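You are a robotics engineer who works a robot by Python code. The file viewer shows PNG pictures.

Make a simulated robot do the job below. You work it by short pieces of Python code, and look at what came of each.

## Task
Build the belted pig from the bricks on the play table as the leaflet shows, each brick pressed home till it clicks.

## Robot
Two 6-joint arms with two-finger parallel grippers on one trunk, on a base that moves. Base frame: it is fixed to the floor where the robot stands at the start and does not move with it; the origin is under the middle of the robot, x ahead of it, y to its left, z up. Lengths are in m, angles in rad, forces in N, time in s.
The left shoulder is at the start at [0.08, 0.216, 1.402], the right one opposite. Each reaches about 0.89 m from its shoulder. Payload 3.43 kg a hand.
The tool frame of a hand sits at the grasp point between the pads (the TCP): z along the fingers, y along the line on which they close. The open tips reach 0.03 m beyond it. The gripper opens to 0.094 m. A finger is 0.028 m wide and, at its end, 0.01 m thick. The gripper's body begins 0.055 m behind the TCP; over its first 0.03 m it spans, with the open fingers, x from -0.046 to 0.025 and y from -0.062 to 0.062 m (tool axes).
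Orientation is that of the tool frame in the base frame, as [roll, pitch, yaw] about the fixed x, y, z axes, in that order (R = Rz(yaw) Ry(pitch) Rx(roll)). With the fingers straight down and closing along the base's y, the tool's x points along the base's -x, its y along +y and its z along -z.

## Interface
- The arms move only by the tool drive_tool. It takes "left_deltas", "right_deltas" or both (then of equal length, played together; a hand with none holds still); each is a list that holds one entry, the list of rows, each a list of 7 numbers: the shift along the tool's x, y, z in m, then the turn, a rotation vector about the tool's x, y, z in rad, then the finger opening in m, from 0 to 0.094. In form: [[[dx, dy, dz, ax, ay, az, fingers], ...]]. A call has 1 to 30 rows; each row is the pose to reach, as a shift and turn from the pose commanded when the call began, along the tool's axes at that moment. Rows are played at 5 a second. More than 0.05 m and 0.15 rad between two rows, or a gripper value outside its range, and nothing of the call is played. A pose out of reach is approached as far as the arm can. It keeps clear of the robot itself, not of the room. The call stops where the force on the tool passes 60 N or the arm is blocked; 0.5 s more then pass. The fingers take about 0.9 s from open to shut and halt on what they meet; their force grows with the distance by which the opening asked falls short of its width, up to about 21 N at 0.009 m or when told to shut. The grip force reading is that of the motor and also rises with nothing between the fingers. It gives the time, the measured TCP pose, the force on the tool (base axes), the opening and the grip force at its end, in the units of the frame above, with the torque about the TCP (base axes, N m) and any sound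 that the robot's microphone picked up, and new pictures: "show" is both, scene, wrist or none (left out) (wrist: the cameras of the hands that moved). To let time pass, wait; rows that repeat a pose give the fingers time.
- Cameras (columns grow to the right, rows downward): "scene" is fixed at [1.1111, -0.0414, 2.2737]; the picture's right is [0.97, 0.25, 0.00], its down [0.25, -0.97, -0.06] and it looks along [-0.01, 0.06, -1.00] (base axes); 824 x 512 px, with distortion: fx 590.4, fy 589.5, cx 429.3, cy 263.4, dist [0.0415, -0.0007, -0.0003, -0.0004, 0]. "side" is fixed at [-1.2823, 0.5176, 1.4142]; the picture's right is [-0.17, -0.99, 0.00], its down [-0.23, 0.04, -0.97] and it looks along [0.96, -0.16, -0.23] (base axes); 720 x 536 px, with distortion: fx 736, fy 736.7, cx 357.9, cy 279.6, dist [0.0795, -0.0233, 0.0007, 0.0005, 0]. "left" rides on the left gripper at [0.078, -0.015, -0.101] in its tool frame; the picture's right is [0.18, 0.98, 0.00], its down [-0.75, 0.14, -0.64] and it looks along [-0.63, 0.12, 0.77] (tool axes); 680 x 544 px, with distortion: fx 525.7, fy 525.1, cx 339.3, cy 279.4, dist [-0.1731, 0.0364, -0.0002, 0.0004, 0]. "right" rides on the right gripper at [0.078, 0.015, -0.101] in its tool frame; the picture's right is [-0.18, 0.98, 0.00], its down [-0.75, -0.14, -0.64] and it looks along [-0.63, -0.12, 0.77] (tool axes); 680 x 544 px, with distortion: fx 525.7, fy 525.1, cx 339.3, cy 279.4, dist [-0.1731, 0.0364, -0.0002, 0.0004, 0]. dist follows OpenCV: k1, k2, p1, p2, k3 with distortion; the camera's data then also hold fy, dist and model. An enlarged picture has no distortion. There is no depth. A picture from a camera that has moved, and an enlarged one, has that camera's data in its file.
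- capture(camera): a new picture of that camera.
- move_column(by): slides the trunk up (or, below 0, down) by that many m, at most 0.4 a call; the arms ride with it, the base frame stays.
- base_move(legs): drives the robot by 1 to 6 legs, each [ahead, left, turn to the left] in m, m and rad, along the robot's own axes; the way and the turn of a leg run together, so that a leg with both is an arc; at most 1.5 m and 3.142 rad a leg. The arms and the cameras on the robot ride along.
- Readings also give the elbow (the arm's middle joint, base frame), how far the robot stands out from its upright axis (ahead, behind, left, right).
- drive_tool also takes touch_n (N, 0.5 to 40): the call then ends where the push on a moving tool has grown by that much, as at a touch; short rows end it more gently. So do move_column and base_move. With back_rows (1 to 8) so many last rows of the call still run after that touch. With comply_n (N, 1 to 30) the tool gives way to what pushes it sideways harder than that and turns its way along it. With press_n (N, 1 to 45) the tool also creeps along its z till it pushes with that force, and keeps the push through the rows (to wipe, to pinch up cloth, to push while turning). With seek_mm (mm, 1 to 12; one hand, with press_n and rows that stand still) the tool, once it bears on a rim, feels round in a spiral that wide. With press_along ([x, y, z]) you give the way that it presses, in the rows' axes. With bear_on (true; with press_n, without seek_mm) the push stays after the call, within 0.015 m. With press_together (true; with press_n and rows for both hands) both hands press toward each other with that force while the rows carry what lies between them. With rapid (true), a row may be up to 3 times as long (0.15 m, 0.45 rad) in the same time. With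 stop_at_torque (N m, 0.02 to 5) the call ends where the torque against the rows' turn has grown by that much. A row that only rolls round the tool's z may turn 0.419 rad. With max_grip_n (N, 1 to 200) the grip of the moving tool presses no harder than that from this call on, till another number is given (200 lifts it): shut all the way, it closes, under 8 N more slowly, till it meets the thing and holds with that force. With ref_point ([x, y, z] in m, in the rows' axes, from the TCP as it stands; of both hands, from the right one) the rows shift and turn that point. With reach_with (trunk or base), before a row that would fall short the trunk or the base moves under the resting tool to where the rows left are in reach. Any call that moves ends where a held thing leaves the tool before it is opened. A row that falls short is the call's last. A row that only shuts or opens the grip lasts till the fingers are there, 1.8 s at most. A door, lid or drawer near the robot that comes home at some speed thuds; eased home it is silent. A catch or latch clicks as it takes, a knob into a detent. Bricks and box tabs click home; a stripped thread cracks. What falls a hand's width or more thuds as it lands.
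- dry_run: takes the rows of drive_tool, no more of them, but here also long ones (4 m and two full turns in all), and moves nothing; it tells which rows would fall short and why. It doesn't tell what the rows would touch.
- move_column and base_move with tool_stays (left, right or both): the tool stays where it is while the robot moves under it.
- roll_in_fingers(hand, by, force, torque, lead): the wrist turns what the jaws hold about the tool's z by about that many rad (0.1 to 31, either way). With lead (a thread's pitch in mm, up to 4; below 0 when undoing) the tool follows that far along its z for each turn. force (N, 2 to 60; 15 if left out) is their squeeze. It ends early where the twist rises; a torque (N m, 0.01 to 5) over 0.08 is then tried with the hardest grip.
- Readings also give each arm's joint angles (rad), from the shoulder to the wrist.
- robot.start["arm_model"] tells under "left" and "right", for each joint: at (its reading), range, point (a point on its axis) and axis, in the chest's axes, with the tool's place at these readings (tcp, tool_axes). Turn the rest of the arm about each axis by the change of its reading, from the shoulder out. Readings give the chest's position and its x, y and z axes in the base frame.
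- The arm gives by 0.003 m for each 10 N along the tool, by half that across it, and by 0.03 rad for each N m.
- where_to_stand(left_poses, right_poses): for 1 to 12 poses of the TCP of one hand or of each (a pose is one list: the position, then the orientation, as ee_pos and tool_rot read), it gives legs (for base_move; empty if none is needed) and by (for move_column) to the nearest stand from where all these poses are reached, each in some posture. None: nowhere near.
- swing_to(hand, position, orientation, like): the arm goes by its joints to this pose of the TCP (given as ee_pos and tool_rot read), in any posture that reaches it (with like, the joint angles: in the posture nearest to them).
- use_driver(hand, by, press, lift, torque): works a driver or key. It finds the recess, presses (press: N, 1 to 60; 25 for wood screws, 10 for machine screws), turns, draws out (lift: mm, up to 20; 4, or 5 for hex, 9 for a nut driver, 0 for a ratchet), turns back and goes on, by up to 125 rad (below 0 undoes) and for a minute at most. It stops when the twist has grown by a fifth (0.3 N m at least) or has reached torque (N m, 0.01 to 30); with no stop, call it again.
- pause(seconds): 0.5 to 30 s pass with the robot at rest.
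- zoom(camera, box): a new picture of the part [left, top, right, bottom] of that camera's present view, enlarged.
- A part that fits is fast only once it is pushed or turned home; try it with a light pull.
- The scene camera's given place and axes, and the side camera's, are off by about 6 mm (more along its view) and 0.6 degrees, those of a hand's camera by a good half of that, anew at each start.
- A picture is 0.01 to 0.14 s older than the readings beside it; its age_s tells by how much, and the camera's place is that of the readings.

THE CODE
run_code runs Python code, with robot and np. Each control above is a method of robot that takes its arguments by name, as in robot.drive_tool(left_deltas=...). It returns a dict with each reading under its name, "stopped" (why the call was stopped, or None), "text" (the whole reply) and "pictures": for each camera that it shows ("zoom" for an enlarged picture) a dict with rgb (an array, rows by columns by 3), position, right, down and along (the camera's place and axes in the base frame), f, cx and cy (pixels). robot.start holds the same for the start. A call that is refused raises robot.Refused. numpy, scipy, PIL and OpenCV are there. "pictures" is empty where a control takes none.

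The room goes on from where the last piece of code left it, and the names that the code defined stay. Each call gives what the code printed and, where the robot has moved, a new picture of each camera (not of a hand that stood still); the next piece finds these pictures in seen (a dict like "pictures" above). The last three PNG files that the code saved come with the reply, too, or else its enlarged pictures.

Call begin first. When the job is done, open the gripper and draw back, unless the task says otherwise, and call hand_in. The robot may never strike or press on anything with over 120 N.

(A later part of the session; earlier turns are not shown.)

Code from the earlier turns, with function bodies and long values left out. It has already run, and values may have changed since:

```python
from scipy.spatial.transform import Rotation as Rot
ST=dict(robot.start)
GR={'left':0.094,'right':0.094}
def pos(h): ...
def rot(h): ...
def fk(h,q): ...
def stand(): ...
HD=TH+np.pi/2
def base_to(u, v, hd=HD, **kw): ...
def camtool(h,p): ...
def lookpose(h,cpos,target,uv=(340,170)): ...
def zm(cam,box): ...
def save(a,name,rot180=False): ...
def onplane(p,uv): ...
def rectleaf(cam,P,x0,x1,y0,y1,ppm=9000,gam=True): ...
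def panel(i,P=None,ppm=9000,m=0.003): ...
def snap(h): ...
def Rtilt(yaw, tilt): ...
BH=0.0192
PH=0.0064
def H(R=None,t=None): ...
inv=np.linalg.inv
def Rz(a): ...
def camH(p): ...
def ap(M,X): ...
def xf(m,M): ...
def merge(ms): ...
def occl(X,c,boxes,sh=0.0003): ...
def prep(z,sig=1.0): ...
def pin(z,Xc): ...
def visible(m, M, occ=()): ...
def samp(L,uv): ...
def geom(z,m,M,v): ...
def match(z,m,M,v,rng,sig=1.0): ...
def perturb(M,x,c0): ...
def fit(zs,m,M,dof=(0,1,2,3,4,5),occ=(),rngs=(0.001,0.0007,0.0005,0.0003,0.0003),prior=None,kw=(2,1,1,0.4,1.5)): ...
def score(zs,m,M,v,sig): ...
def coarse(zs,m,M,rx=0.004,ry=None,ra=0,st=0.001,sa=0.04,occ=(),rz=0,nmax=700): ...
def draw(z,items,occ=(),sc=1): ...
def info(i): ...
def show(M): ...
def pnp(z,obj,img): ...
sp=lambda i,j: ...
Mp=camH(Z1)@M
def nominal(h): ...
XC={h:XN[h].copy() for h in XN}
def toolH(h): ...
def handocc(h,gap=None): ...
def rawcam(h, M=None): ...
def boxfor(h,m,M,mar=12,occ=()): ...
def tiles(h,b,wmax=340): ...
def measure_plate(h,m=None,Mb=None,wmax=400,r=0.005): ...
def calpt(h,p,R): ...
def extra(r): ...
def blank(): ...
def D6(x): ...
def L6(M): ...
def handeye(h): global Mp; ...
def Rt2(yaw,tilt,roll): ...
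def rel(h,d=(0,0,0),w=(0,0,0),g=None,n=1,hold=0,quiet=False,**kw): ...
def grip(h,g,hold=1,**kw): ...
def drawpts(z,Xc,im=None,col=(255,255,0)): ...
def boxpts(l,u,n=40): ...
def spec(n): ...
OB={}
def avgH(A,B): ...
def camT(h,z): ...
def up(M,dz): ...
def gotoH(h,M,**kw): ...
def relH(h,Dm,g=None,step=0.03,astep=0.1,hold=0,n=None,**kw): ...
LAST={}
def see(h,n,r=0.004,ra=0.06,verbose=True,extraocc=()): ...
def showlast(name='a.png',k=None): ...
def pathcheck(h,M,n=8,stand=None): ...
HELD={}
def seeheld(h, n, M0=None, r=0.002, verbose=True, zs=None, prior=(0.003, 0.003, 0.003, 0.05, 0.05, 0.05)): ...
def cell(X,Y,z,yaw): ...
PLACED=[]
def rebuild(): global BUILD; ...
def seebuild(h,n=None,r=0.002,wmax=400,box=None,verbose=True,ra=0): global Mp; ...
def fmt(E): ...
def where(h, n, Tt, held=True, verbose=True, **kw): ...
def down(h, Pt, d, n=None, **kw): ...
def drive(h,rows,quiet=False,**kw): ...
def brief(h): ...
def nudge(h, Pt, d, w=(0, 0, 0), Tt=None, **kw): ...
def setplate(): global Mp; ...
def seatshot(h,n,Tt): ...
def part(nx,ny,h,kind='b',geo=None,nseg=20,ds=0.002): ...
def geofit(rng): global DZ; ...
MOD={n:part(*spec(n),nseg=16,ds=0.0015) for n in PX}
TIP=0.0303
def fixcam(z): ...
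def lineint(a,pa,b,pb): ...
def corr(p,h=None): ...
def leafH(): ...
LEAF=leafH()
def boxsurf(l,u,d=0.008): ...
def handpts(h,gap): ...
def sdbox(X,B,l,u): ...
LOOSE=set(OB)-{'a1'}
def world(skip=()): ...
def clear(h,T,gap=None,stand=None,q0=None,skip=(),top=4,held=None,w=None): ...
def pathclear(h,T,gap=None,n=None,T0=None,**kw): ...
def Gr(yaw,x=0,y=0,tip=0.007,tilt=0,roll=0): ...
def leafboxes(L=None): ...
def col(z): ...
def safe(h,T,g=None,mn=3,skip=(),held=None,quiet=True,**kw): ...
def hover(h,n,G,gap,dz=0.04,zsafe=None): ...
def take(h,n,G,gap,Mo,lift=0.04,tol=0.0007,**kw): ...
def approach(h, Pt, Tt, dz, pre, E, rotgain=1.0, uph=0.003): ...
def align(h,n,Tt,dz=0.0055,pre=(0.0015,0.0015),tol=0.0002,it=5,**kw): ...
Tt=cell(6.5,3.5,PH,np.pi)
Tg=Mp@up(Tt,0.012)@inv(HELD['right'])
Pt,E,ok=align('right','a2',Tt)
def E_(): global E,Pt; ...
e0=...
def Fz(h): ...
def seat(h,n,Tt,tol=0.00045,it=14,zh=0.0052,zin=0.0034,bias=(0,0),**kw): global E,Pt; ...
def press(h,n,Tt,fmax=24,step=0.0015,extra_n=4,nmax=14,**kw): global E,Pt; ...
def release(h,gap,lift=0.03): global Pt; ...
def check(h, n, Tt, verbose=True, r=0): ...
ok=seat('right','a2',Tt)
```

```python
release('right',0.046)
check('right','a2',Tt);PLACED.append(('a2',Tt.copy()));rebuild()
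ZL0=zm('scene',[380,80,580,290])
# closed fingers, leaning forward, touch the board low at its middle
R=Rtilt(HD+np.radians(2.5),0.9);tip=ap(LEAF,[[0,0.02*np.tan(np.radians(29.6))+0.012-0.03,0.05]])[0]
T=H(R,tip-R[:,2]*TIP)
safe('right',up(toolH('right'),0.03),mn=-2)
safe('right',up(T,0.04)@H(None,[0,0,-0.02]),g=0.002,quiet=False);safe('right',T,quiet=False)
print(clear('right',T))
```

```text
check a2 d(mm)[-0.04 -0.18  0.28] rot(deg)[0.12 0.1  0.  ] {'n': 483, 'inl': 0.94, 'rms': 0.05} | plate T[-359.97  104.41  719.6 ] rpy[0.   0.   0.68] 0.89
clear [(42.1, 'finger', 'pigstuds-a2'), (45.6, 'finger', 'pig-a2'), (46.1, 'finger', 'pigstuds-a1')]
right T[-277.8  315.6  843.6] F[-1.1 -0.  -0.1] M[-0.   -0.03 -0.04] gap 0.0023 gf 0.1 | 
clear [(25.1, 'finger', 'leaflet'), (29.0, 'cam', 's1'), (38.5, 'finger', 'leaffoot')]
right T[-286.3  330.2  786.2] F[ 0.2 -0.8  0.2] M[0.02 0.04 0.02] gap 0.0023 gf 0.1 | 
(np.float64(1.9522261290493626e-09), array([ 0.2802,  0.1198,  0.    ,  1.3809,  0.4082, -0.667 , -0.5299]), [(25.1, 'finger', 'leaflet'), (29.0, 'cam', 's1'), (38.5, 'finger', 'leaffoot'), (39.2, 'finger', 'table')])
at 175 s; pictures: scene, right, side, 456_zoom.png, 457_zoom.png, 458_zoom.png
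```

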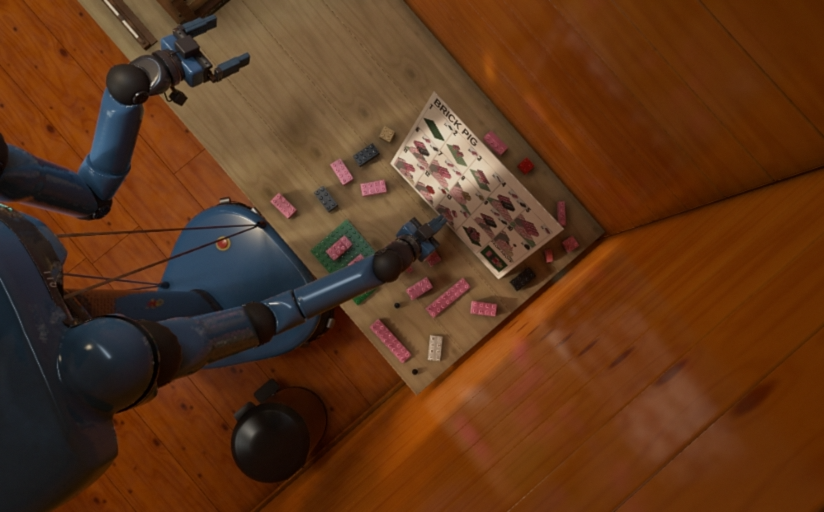

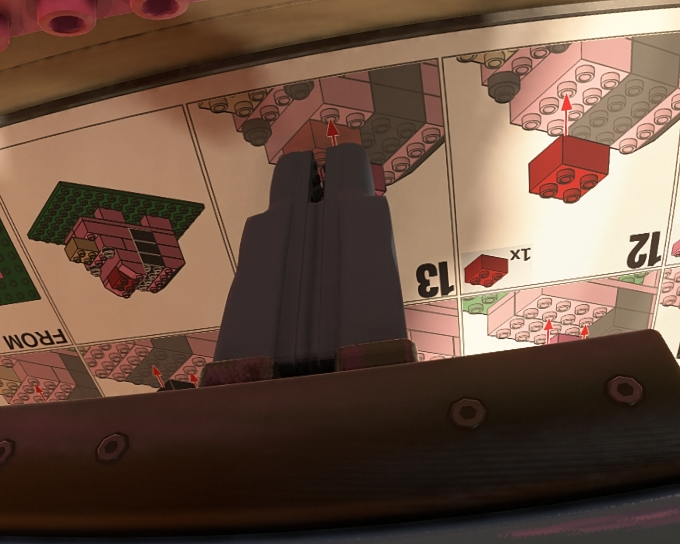

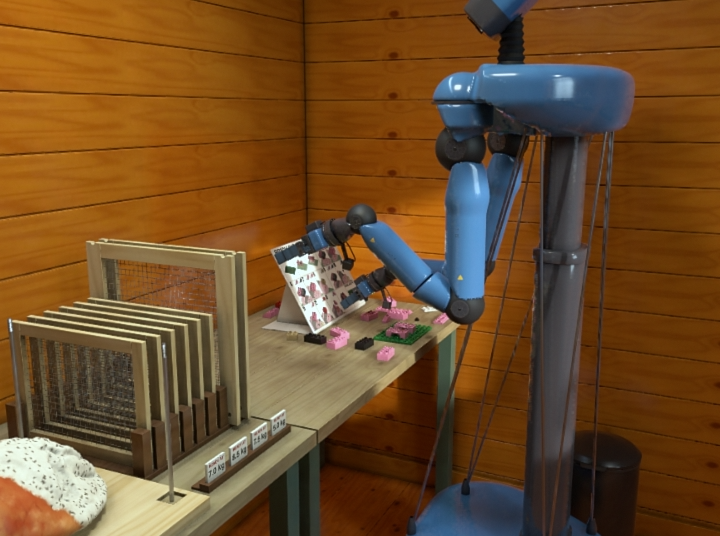

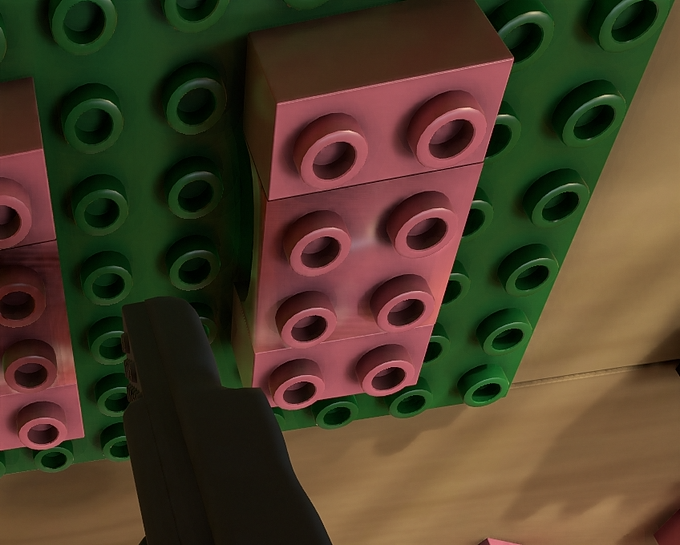

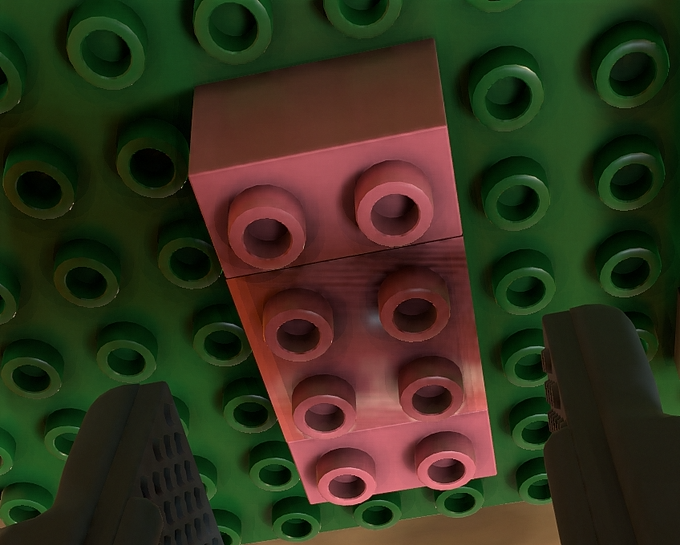

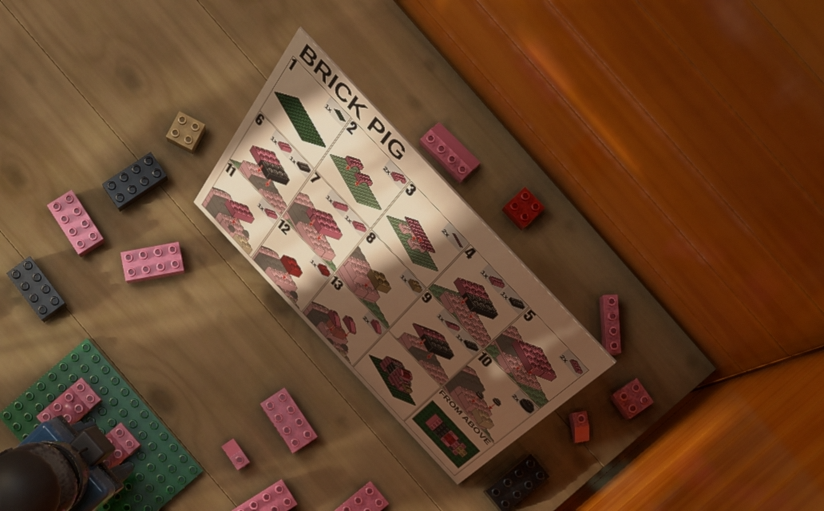

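```python
dv=rot('right').T@LEAF[:3,1]
r=rel('right',dv*0.036,n=24,touch_n=1.5)
for k in range(5):
    r=rel('right',dv*0.001,hold=2)
    if np.linalg.norm(ST.get('right_mean force',ST['right_wrist_force']))>6:break
rel('right',-dv*0.035,n=3)
ZL1=zm('scene',[380,80,580,290])
a=ZL0['rgb'].astype(np.uint8).copy();a[...,0]=ZL1['rgb'][...,1];a[...,2]=ZL0['rgb'][...,1];save(a,'a.png')
```

```text
right T[-287.4  360.1  788. ] F[ 0.7 -0.8  1. ] M[-0.01 -0.02  0.01] gap 0.0023 gf 0.1 | stopped in row 23 (right hand): touch
right T[-287.8  361.2  786.8] F[-0.1  0.2 -0.2] M[0.01 0.02 0.03] gap 0.0023 gf 0.2 | 
right T[-287.8  361.8  789.1] F[-0.3 -1.   0. ] M[ 0.02  0.01 -0.01] gap 0.0021 gf 0.2 | 
right T[-287.4  362.2  788.8] F[-0.  -0.9  1.8] M[0.04 0.04 0.03] gap 0.0021 gf 0.1 | 
right T[-287.9  362.3  788.8] F[ 0.4 -1.4  1. ] M[ 0.01  0.01 -0.04] gap 0.0023 gf 0.5 | 
right T[-287.5  364.8  788.9] F[ 0.5 -1.3  1.5] M[ 0.03  0.05 -0.01] gap 0.0023 gf 0.3 | 
right T[-287.6  329.3  788.2] F[ 0.1 -0.2 -0.4] M[-0.01  0.02 -0.02] gap 0.002 gf 0.0 |
at 185 s; pictures: scene, side, a.png
```

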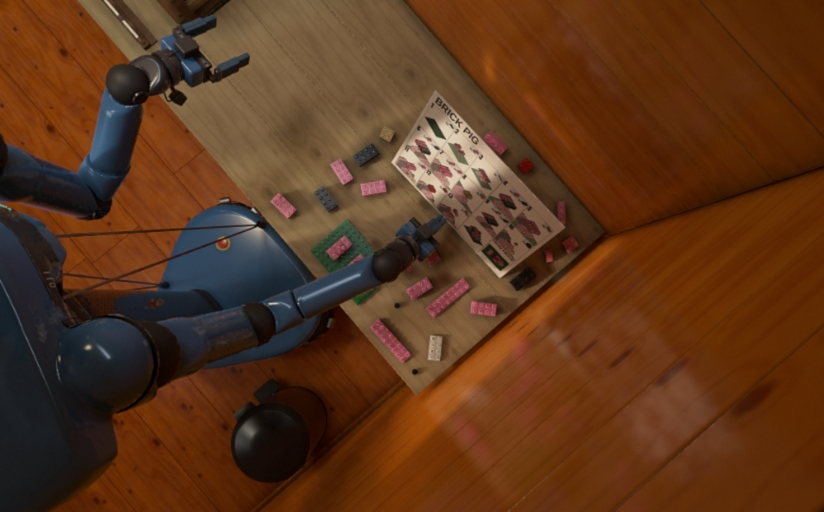

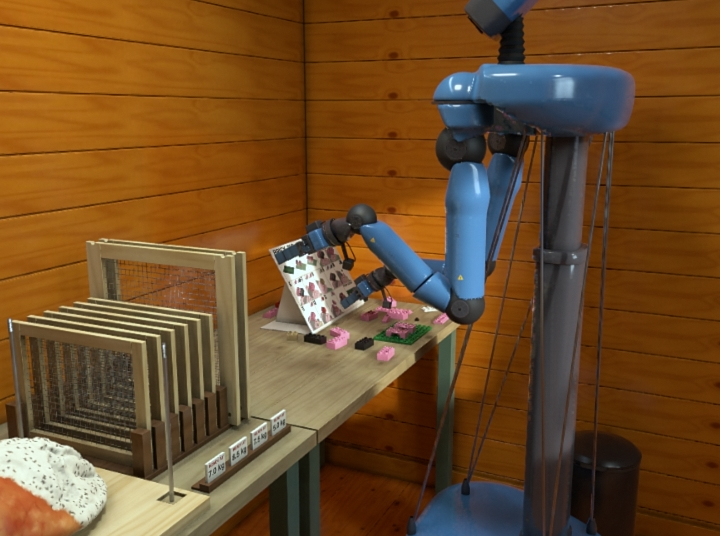

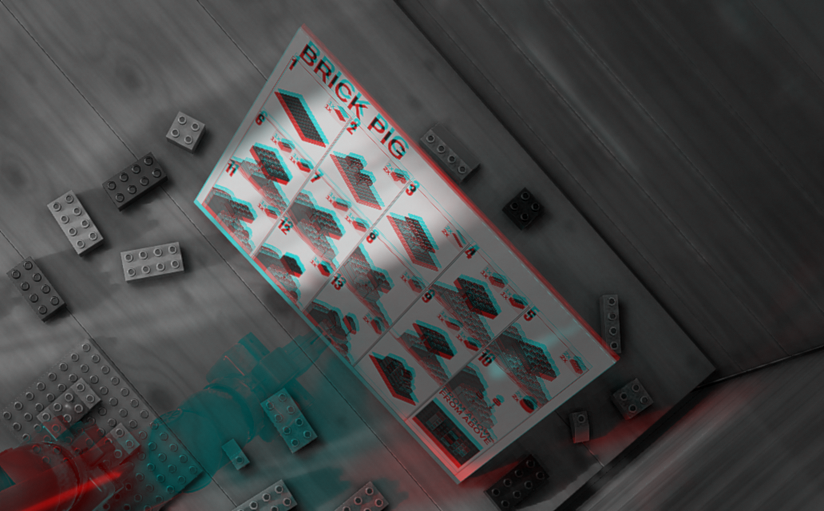

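```python
LEAF0=LEAF.copy();LEAF=LEAF@H(None,[0,0.006,0])
def take(h,n,G,gap,Mo,lift=0.04,tol=(0.0007,0.0007,0.0005),it=8,close=0.0,**kw):
    e,w,q=pathclear(h,OB[n]@G,gap,skip=[n]);print('clear',e,w)
    assert e<0.0015 and w[0][0]>-0.5
    r=relH(h,Mo@up(G,0.003),g=gap,hold=1,touch_n=4,quiet=True);assert not r['stopped']
    Mo,i=see(h,n,r=0.002,verbose=False)
    r=relH(h,Mo@G,n=3,hold=2,touch_n=3,quiet=True)
    for k in range(it):
        Mo,i=see(h,n,r=0.002,verbose=False);x=L6(Mo@G)
        if (np.abs(x[:3])<np.array(tol)).all() or k==it-1:break
        rel(h,x[:3]*0.6,hold=2,quiet=True)
    print('  grasp err',fmt(Mo@G),i['inl'],k)
    grip(h,close,hold=2,**kw);HELD[h]=Mo;LOOSE.discard(n)
    if lift:
        rel(h,rot(h).T@[0,0,lift],n=max(2,int(lift/0.008)),hold=1,quiet=True);seeheld(h,n)
safe('right',up(toolH('right'),0.07)@H(None,[0,0,-0.03]))
G=Gr(0,x=0.016,tip=PH+0.0015)
Mo,i=hover('right','l1',G,0.045,zsafe=0.85);showlast()
```

```text
see l1 T[-138.02   47.59  719.94] rpy[   0.      0.   -177.77] {'n': 632, 'inl': 0.89, 'rms': 0.061}
at 190 s; pictures: scene, right, side, a.png
```

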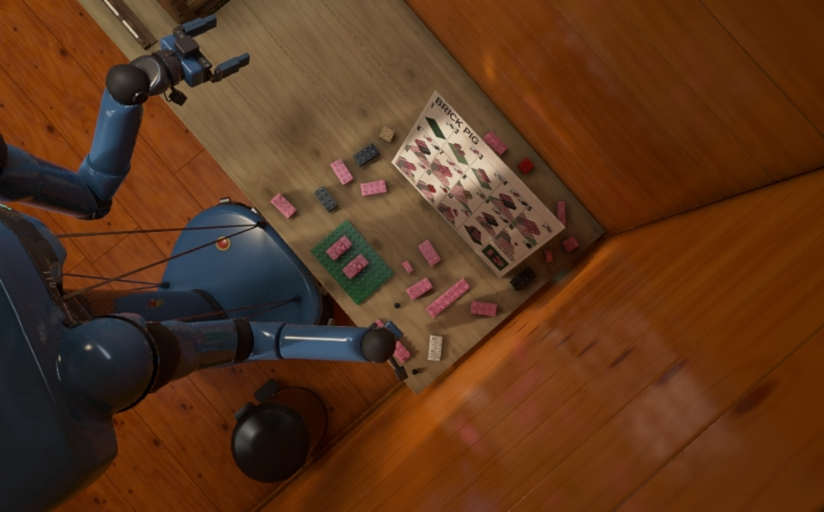

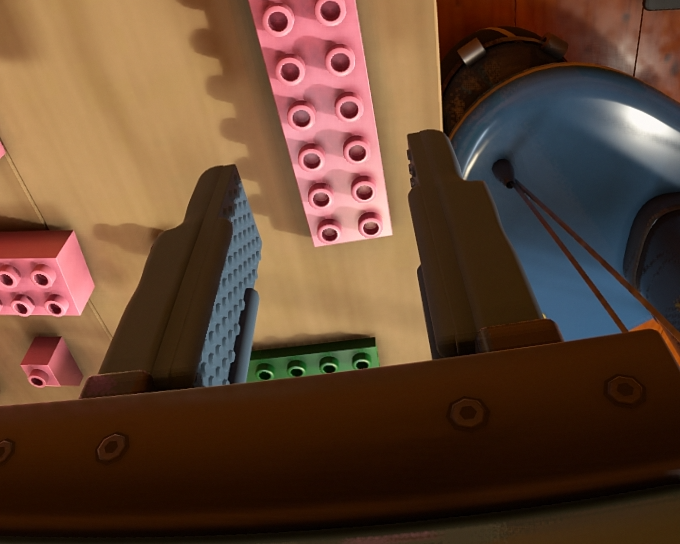

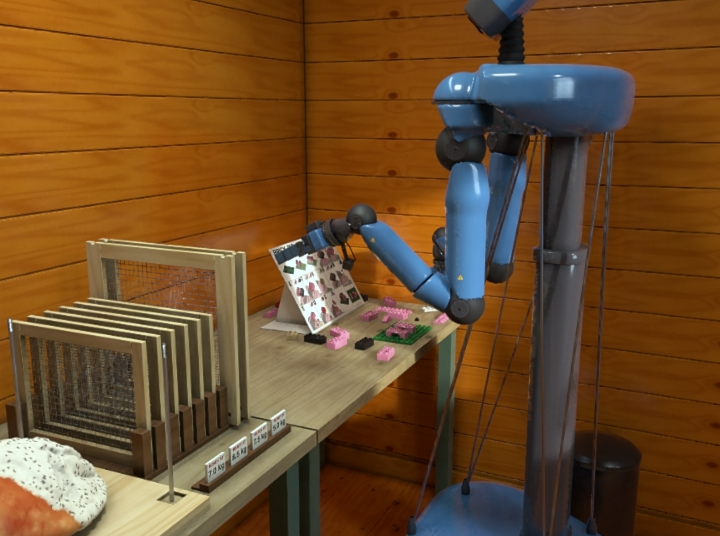

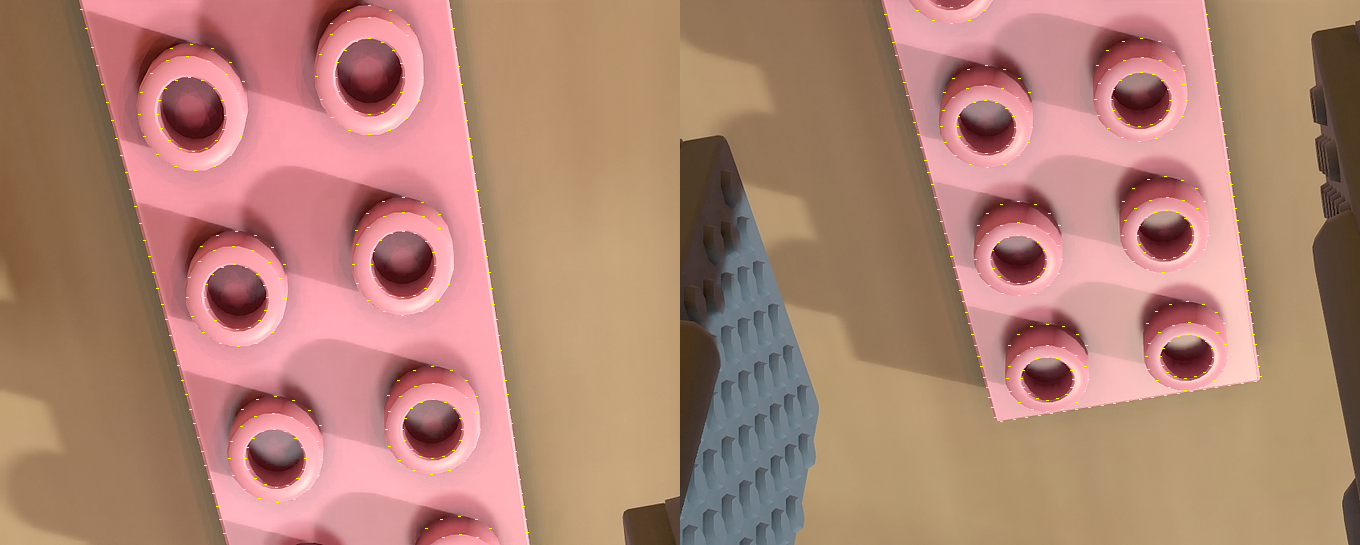

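```python
take('right','l1',G,0.042,Mo,lift=0.012,max_grip_n=12);showlast()
```

```text
clear 0.0 [(8.2, 'finger', 'table'), (40.4, 'finger', 'r1'), (69.3, 'cam', 'wallR')]
  grasp err d(mm)[ 0.37  0.18 -0.42] rot(deg)[-0.19 -0.19  0.33] 0.86 2
right T[-153.6   45.4  756.9] F[-0.  -0.2  0. ] M[-0.01  0.02  0.  ] gap 0.0249 gf 10.3 | 
held l1 tip in part [16.46 -0.39  6.86] tool z in part [-0.04 -0.46] look yaw 0.25 {'n': 531, 'inl': 0.8, 'rms': 0.063}
at 197 s; pictures: scene, right, side, a.png
```

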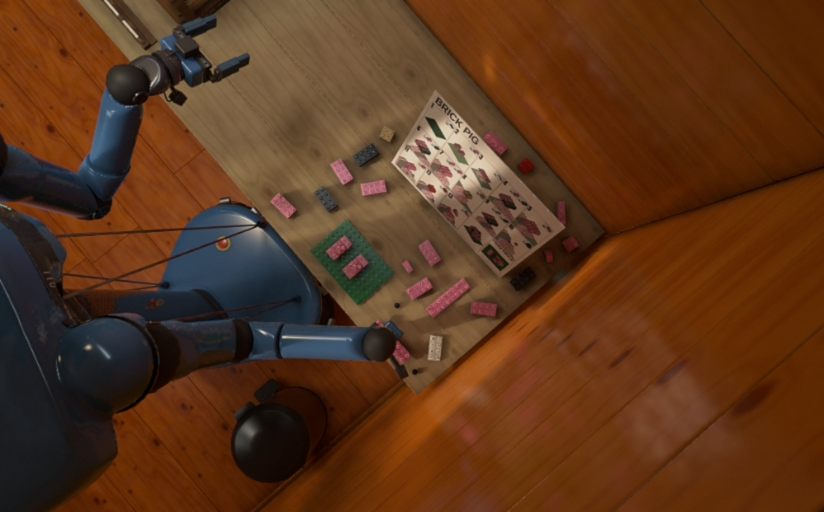

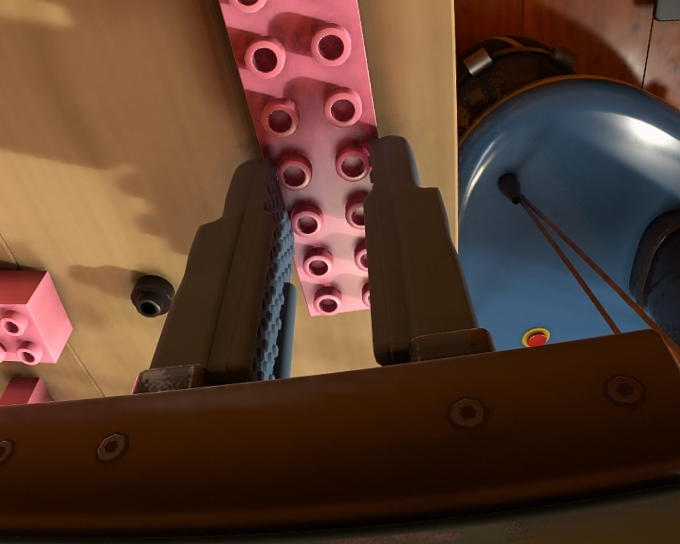

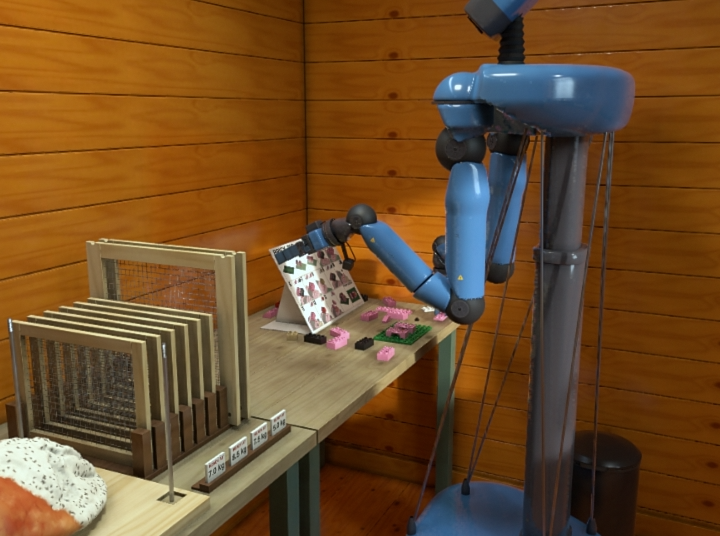

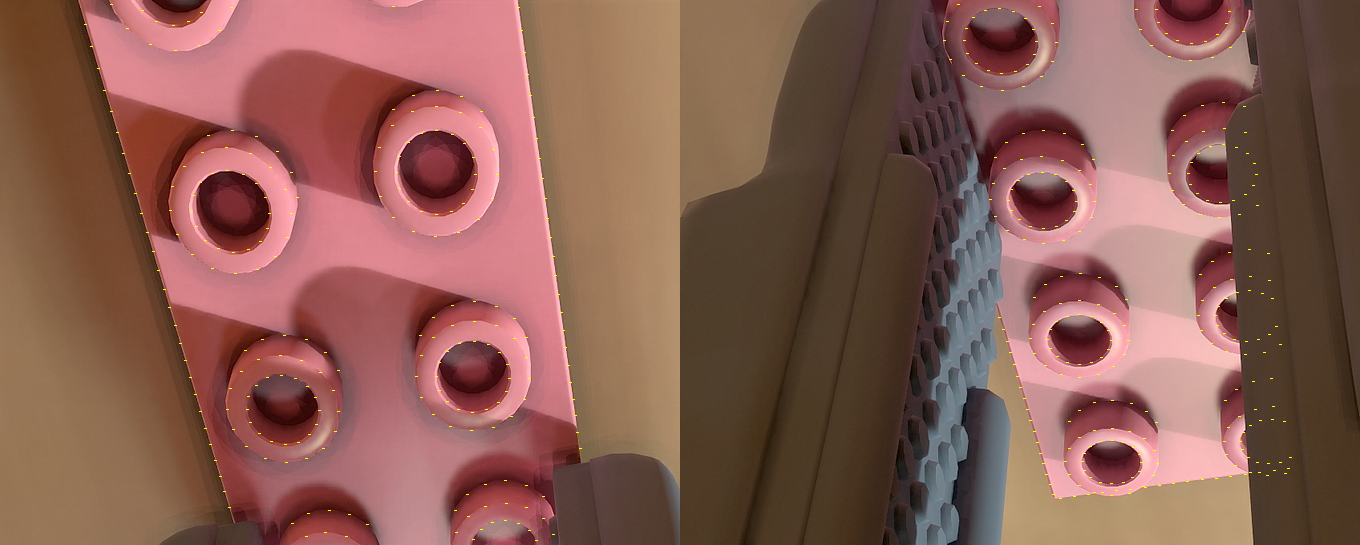

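```python
def handocc(h,gap=None):
    gap=ST[h+'_finger_gap'] if gap is None else gap;B=inv(XC[h]);g=gap/2;a=np.array
    return [(B,a([-.015,g-.001,-.06]),a([.015,g+.012,.031])),(B,a([-.015,-g-.012,-.06]),a([.015,-g+.001,.031])),
            (B,a([-.016,g-.005,-.06]),a([.016,g+.018,.010])),(B,a([-.016,-g-.018,-.06]),a([.016,-g+.005,.010])),(B,a([-.046,-.07,-.09]),a([.026,.07,-.053]))]
def carry(h,n,Tt,zsafe,dz=0.012,off=(0,0),step=0.02,astep=0.08,mn=1):
    hd=(n,HELD[h]);Tg=Mp@H(None,[off[0],off[1],dz])@Tt@inv(HELD[h]);T0=toolH(h)
    if T0[2,3]<zsafe-0.005: safe(h,up(T0,zsafe-T0[2,3]),mn=-5,step=step)
    safe(h,up(Tg,max(0,zsafe-Tg[2,3])),held=hd,step=step,astep=astep,mn=5)
    if zsafe-Tg[2,3]>0.002: safe(h,Tg,held=hd,hold=1,step=0.01,mn=mn)
Z1_=PH+BH
Tt=cell(5.5,4.5,Z1_,np.pi)
carry('right','l1',Tt,0.83)
ok=seat('right','l1',Tt);print('in',ok);showlast()
```

```text
err d(mm)[ 1.77  0.05 12.14] rot(deg)[ 0.14  0.07 -0.01] | plate T[-360.48  104.47  720.52] rpy[ 0.15 -0.02  0.62] 0.8 | held 0.9
  err d(mm)[ 0.59 -0.33  7.78] rot(deg)[0.11 0.06 0.02] | plate T[-360.2   104.39  719.78] rpy[0.16 0.01 0.69] 0.79 | held None
  err d(mm)[-0.83 -0.38  5.5 ] rot(deg)[0.13 0.06 0.02] | plate T[-360.5   104.67  719.97] rpy[0.15 0.   0.64] 0.8 | held None
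  err d(mm)[-0.3   0.33  5.08] rot(deg)[0.12 0.06 0.  ] | plate T[-360.54  105.3   719.93] rpy[ 0.21 -0.    0.6 ] 0.81 | held None
right T[-378.6  119.1  787.6] F[-0.6  0.4 -0.5] M[ 0.03  0.02 -0.02] gap 0.0249 gf 10.5 | stopped in row 3 (right hand): touch
  err d(mm)[ 0.07 -0.08  3.89] rot(deg)[ 0.1  -0.06  0.  ] | plate T[-361.63  104.43  720.52] rpy[ 0.25 -0.04  0.67] 0.8 | held 0.89
right T[-378.5  119.2  787.3] F[-0.2  0.1  1.3] M[-0.02 -0.05 -0.01] gap 0.0249 gf 10.3 | stopped in row 3 (right hand): touch
  err d(mm)[ 0.08 -0.07  3.76] rot(deg)[ 0.16 -0.13  0.01] | plate T[-361.57  104.46  720.42] rpy[ 0.17 -0.01  0.61] 0.81 | held 0.9
right T[-378.3  119.1  787.3] F[0.9 0.1 1. ] M[ 0.02 -0.01  0.  ] gap 0.0249 gf 10.4 | stopped in row 3 (right hand): touch
  err d(mm)[ 0.07 -0.09  3.7 ] rot(deg)[ 0.15 -0.11  0.01] | plate T[-361.34  104.32  720.49] rpy[ 0.17 -0.02  0.61] 0.8 | held 0.9
right T[-378.4  119.2  787.3] F[ 0.7 -0.8  1.3] M[-0.    0.02  0.02] gap 0.0249 gf 10.2 | stopped in row 3 (right hand): touch
  err d(mm)[ 0.08 -0.08  3.71] rot(deg)[ 0.14 -0.14  0.01] | plate T[-361.39  104.4   720.47] rpy[ 0.17 -0.01  0.61] 0.82 | held 0.9
right T[-378.4  119.2  787.3] F[-0.1 -0.6  1.3] M[-0.04  0.01 -0.02] gap 0.0249 gf 10.1 | stopped in row 3 (right hand): touch
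  err d(mm)[ 0.07 -0.08  3.7 ] rot(deg)[ 0.16 -0.13  0.01] | plate T[-361.38  104.4   720.48] rpy[ 0.17 -0.01  0.61] 0.82 | held 0.9
right T[-378.2  119.1  787.2] F[1.3 0.2 1.2] M[-0.   -0.06  0.02] gap 0.0249 gf 10.4 | stopped in row 3 (right hand): touch
  err d(mm)[ 0.06 -0.09  3.65] rot(deg)[ 0.16 -0.12  0.02] | plate T[-361.19  104.31  720.44] rpy[ 0.16 -0.02  0.61] 0.8 | held 0.9
right T[-376.   118.5  785.9] F[-0.3  0.3  0.9] M[-0.02  0.01  0.01] gap 0.0249 gf 10.3 | stopped in row 3 (right hand): touch
  err d(mm)[ 0.08 -0.1   3.69] rot(deg)[ 0.2  -0.09  0.01] | plate T[-359.86  103.5   719.88] rpy[ 0.12 -0.03  0.64] 0.81 | held 0.9
right T[-376.2  119.7  786.2] F[0.7 0.6 0.3] M[ 0.01 -0.    0.  ] gap 0.0249 gf 10.1 | stopped in row 3 (right hand): touch
  err d(mm)[ 0.06 -0.09  3.65] rot(deg)[ 0.19 -0.12  0.01] | plate T[-360.11  104.04  719.92] rpy[ 0.07 -0.03  0.73] 0.8 | held 0.89
right T[-376.3  119.7  786.2] F[ 0.3 -1.  -0.2] M[-0.04 -0.05  0.05] gap 0.0249 gf 10.5 | stopped in row 3 (right hand): touch
  err d(mm)[ 0.05 -0.09  3.57] rot(deg)[ 0.13 -0.16  0.  ] | plate T[-360.15  103.93  719.98] rpy[ 0.1  -0.05  0.74] 0.8 | held 0.91
right T[-376.3  119.8  786.2] F[0.4 0.3 0.8] M[ 0.02 -0.02 -0.01] gap 0.0249 gf 10.4 | stopped in row 3 (right hand): touch
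  err d(mm)[ 0.06 -0.09  3.61] rot(deg)[ 0.16 -0.16  0.01] | plate T[-360.14  104.04  719.96] rpy[ 0.08 -0.05  0.66] 0.8 | held 0.91
  err d(mm)[ 0.12 -0.08  3.79] rot(deg)[ 0.2  -0.2   0.01] | plate T[-361.49  103.99  719.53] rpy[ 0.07 -0.03  0.78] 0.82 | held 0.9
in False
at 217 s; pictures: scene, right, side
```

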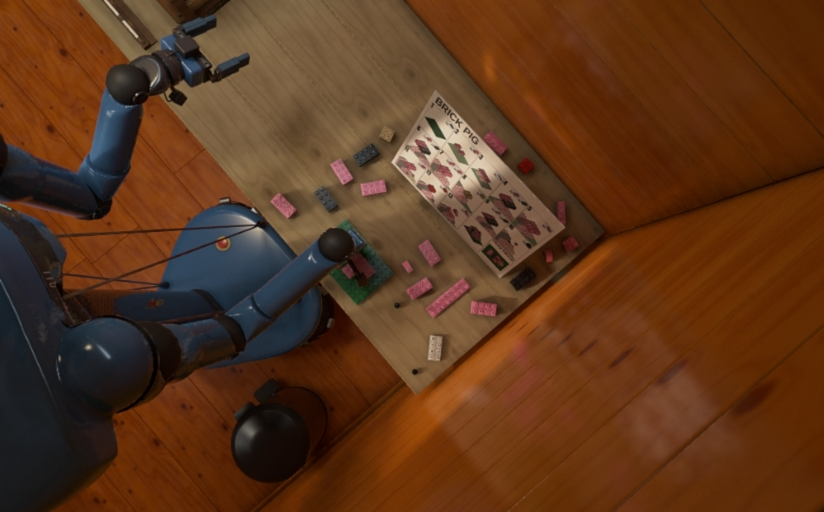

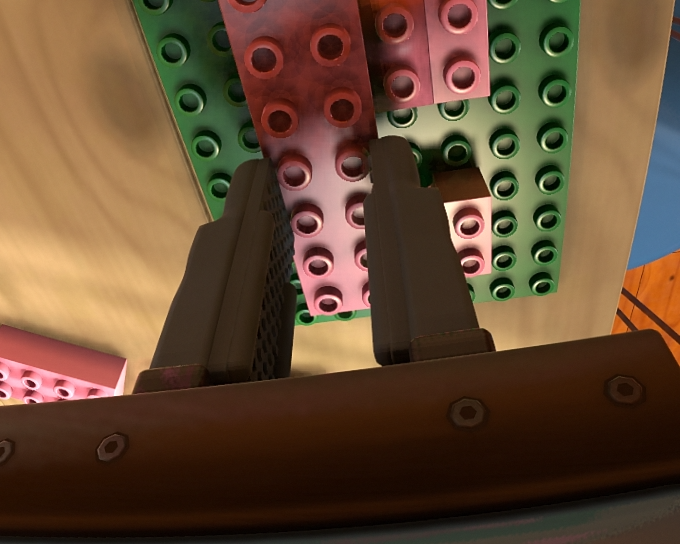

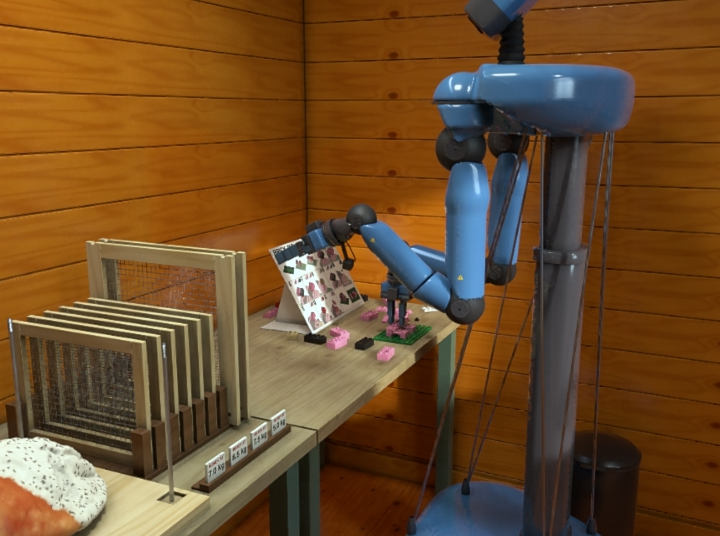

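```python
def seat(h,n,Tt,tol=0.00045,it=12,zh=0.0054,zin=0.0035,bias=(0,0),**kw):
    global Pt,E
    Pt,E=where(h,n,Tt,**kw);setplate();bias=np.array(bias);touched=False
    for k in range(it):
        x=L6(E);lat=np.abs(x[:2]-bias).max()
        if (x[2]<zin and lat<0.0006) or (touched and x[2]<0.0041 and lat<0.00027 and abs(x[5])<0.004): return True
        w=-x[3:].copy();w[:2]=np.where(np.abs(w[:2])<0.008,0,w[:2]*0.7);w[2]=0 if abs(w[2])<0.004 else w[2]*0.7
        if lat<tol and abs(x[5])<0.008 and x[2]<0.0075 and not touched:
            r=down(h,Pt,x[2]-0.002,touch_n=2,quiet=True);touched=True
        else:
            g=1.0 if lat>0.002 else 0.7
            dz=zh-x[2] if (x[2]>zh+0.001 or x[2]<zh-0.0008) else 0
            if x[2]>0.009 and lat>0.001: dz=0.0075-x[2]
            nudge(h,Pt,np.r_[-g*(x[:2]-bias),dz],w,quiet=True);touched=False
        Pt,E=where(h,n,Tt,held=touched,r=0.001,**kw)
    return False
print('click',press('right','l1',Tt,fmax=30,step=0.002));seeheld('right','l1',r=0);blank()
```

```text
right T[-377.9  119.9  785.6] F[ 0.7 -1.6  7.9] M[-0.01  0.   -0.02] gap 0.0249 gf 11.0 | 
  err d(mm)[ 0.12 -0.08  3.68] rot(deg)[ 0.29 -0.19 -0.01] | plate T[-361.47  104.02  719.53] rpy[ 0.08 -0.05  0.8 ] 0.81 | held 0.91
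right T[-379.   119.5  784.6] F[ 0.9 -2.1 14.2] M[-0.06 -0.04 -0.05] gap 0.025 gf 10.0 | 
  err d(mm)[ 0.2  -0.12  3.57] rot(deg)[-0.17 -0.26  0.02] | plate T[-362.37  103.72  719.07] rpy[0.07 0.01 0.72] 0.82 | held 0.91
right T[-379.   119.5  784.3] F[ 0.4 -3.1 15.1] M[-0.13 -0.02 -0.03] gap 0.0249 gf 10.4 | 
  err d(mm)[ 0.17 -0.1   3.45] rot(deg)[ 0.01 -0.23  0.02] | plate T[-362.3   103.73  719.11] rpy[ 0.06 -0.05  0.72] 0.83 | held 0.9
right T[-378.8  119.5  784.8] F[-2.  -6.1 19.9] M[-0.2   0.02  0.  ] gap 0.0251 gf 10.9 | 
  err d(mm)[ 0.12 -0.08  2.96] rot(deg)[ 0.14 -0.06  0.04] | plate T[-361.79  103.58  720.25] rpy[ 0.03 -0.09  0.7 ] 0.81 | held 0.9
right T[-378.3  119.5  782.6] F[-0.9 -1.4 16.7] M[-0.07 -0.02 -0.04] gap 0.0251 gf 11.1 | 
  err d(mm)[ 0.1  -0.08  0.78] rot(deg)[ 0.36 -0.14  0.03] | plate T[-361.22  103.24  720.09] rpy[-0.   -0.05  0.72] 0.81 | held 0.9
right T[-378.3  119.4  782.5] F[-1.2 -1.3 19. ] M[-0.04 -0.01 -0.01] gap 0.0251 gf 10.1 | 
  err d(mm)[ 0.11 -0.07  0.79] rot(deg)[ 0.47 -0.18  0.04] | plate T[-361.23  103.3   720.  ] rpy[ 0.03 -0.03  0.71] 0.8 | held 0.9
right T[-378.3  119.5  782.1] F[-0.4 -2.5 24.1] M[-0.15  0.04 -0.02] gap 0.0251 gf 10.5 | heard: click
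  err d(mm)[ 0.15 -0.07  0.47] rot(deg)[ 0.18 -0.18  0.02] | plate T[-361.24  103.25  720.02] rpy[-0.01 -0.01  0.71] 0.87 | held 0.9
right T[-378.5  118.7  781.5] F[ 1.7 -3.8 28.7] M[-0.25 -0.01 -0.02] gap 0.0251 gf 10.2 | 
  err d(mm)[ 0.17 -0.09  0.45] rot(deg)[-0.07 -0.19  0.01] | plate T[-361.89  104.06  719.44] rpy[0.06 0.   0.7 ] 0.88 | held 0.89
click True
held l1 tip in part [16.64 -0.43  5.65] tool z in part [ 0.07 -0.85] look yaw 0.13 {'n': 436, 'inl': 0.91, 'rms': 0.056}
at 226 s; pictures: scene, right, side, z.png
```

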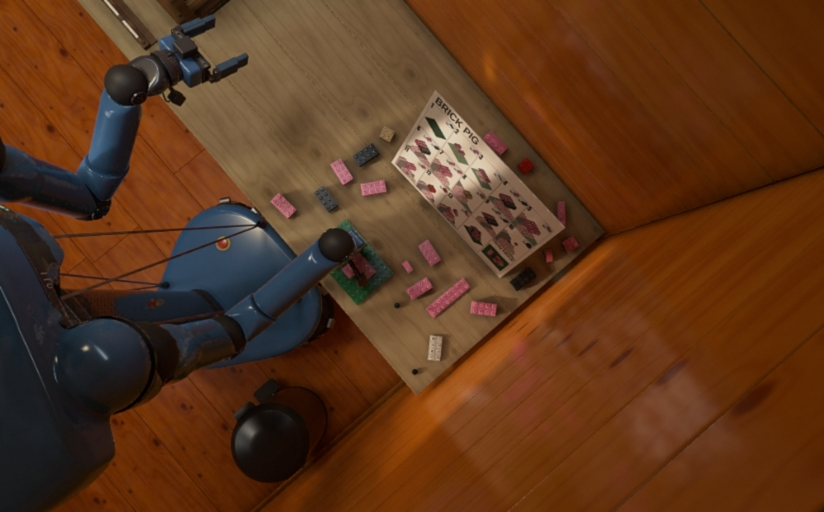

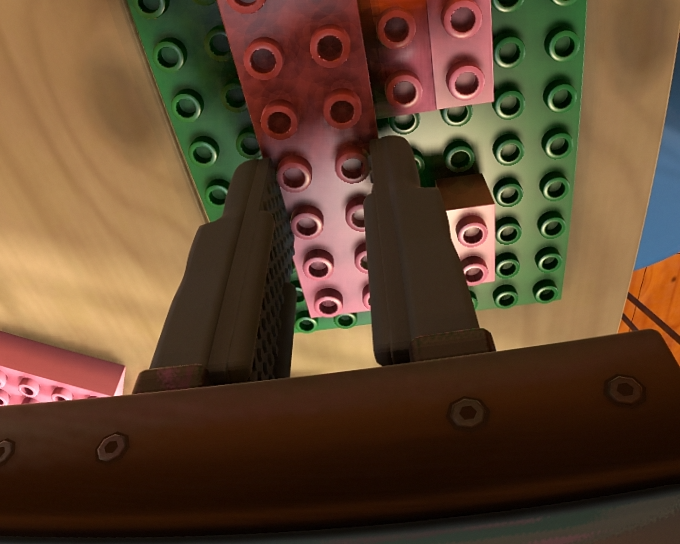

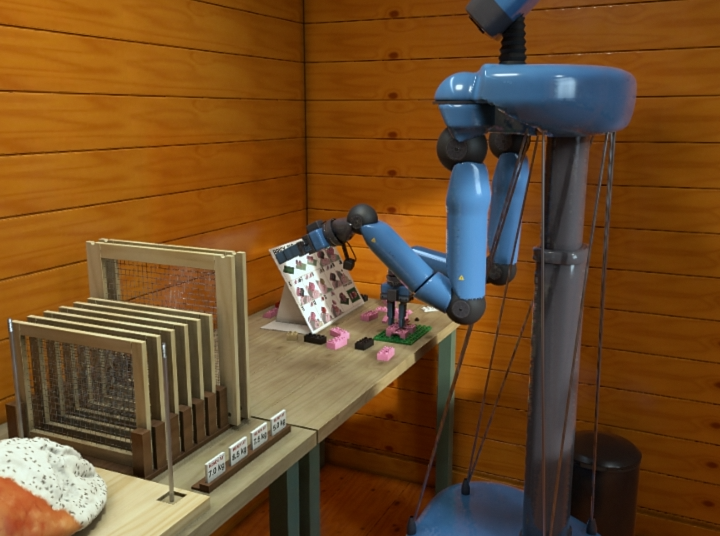

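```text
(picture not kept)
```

```python
release('right',0.036,lift=0.02)
check('right','l1',Tt)
def thumb(h,X,Y,ztop,F,yaw=np.pi,gap=0.006,off=(0,0),hoverz=0.012,lift=0.012,tilt=0):
    # press with the fingertips on stud tops at cell position (X,Y); ztop = top face height in plate frame
    global Pt
    Tp=cell(X,Y,ztop+0.004,0)@H(None,[off[0],off[1],0])@Gr(yaw,tip=0,tilt=tilt)
    safe(h,Mp@up(Tp,hoverz),g=gap,hold=1,step=0.02,mn=1)
    for k in range(2):
        Pt,i,zs=seebuild(h,verbose=False);setplate();D=Pt@up(Tp,0.004)
        if k==1 and np.abs(D[:2,3]).max()<0.0008: break
        relH(h,D,hold=1,quiet=True)
    r=down(h,Pt,0.01,touch_n=2,quiet=True);heard='click' in r['text'];z0=pos(h)[2]
    for k in range(10):
        f=Fz(h)
        if f>F-1.5:break
        r=down(h,Pt,float(np.clip((F-f)*0.0003,0.0008,0.003)),n=3,quiet=True);heard|='click' in r['text']
    Pt,i,zs=seebuild(h,verbose=False,r=0.001);tp=ap(inv(Pt),[[0,0,TIP]])[0]
    print('thumb',X,Y,'F',round(Fz(h),1),'click',heard,'tip above stud top (mm)',round((tp[2]-ztop-0.004)*1e3,2),'xy err',np.round((tp[:2]-ap(Tp,[[0,0,TIP]])[0,:2])*1e3,1))
    down(h,Pt,-(Fz(h)*0.00035+lift),n=4,quiet=True)
    return heard
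PLACED.append(('l1',Tt.copy()));rebuild()
thumb('right',2.5,4.5,Z1_+PH,22);thumb('right',6.5,4.5,Z1_+PH,22)
PLACED.pop();rebuild()
grip('right',0.06,quiet=True);check('right','l1',Tt);PLACED.append(('l1',Tt.copy()));rebuild();blank()
```

```text
check l1 d(mm)[ 0.14 -0.09  0.37] rot(deg)[-0.04 -0.11  0.06] {'n': 546, 'inl': 0.93, 'rms': 0.053} | plate T[-361.15  104.5   719.6 ] rpy[0.   0.   0.86] 0.81
right T[-410.1  120.1  786. ] F[ 0.5 -0.2  0.5] M[-0.02  0.02  0.  ] gap 0.006 gf 0.0 | stopped in row 6 (right hand): touch
thumb 2.5 4.5 F 21.7 click False tip above stud top (mm) 0.04 xy err [-1.8 -0.1]
right T[-344.3  120.8  785.6] F[-0.2 -1.   1.2] M[0.03 0.01 0.02] gap 0.0059 gf 0.1 | stopped in row 5 (right hand): touch
thumb 6.5 4.5 F 23.1 click False tip above stud top (mm) 0.01 xy err [ 1.4 -0.7]
check l1 d(mm)[ 0.08 -0.04  0.18] rot(deg)[-0.04 -0.08  0.02] {'n': 823, 'inl': 0.92, 'rms': 0.052} | plate T[-361.21  104.24  719.6 ] rpy[0.   0.   0.73] 0.86
at 251 s; pictures: scene, right, side, z.png
```

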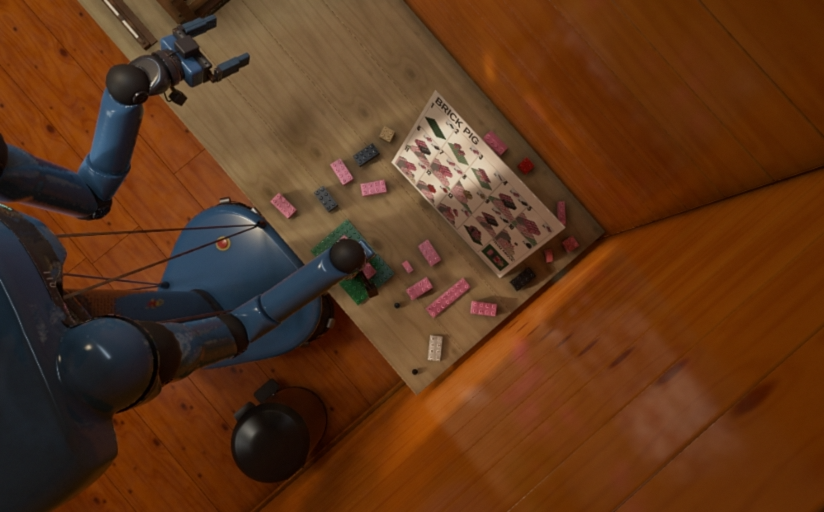

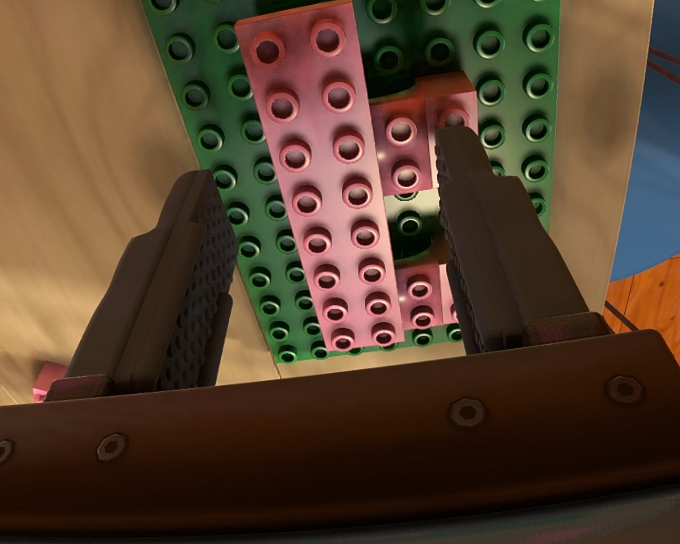

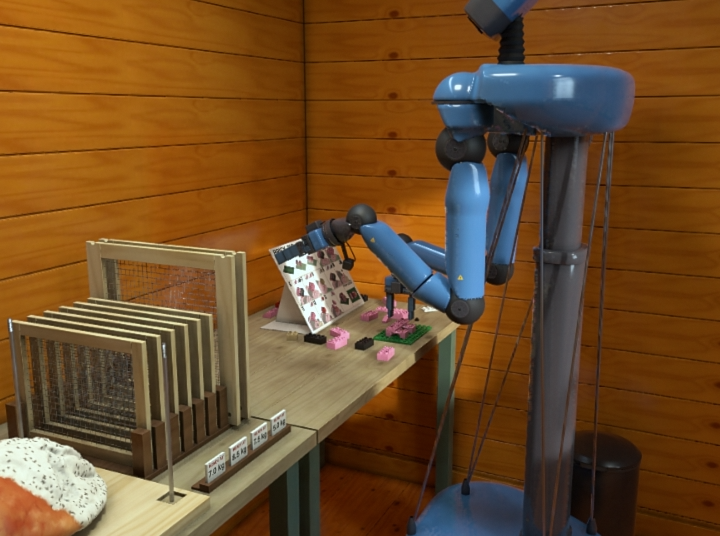

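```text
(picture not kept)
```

```python
G=Gr(0,x=0.016,tip=PH+0.002)
Mo,i=hover('right','l2',G,0.038,zsafe=0.83)
take('right','l2',G,0.038,Mo,lift=0.012,tol=(0.0007,0.0007,0.0004),max_grip_n=12);showlast()
```

```text
see l2 T[-124.91  234.11  719.36] rpy[ 0.    0.   88.97] {'n': 551, 'inl': 0.92, 'rms': 0.05}
clear 0.0 [(8.7, 'finger', 'table'), (17.4, 'finger', 'p6'), (18.3, 'finger', 'p5')]
  grasp err d(mm)[-0.26 -0.04  0.19] rot(deg)[-0.11  0.07  0.02] 0.93 2
right T[-126.5  249.9  759.1] F[-0.1 -0.1  0.3] M[-0.01  0.02  0.01] gap 0.0252 gf 12.6 | 
held l2 tip in part [16.29 -0.37  8.52] tool z in part [ 0.11 -0.58] look yaw -0.09 {'n': 442, 'inl': 0.92, 'rms': 0.052}
at 263 s; pictures: scene, right, side, a.png
```

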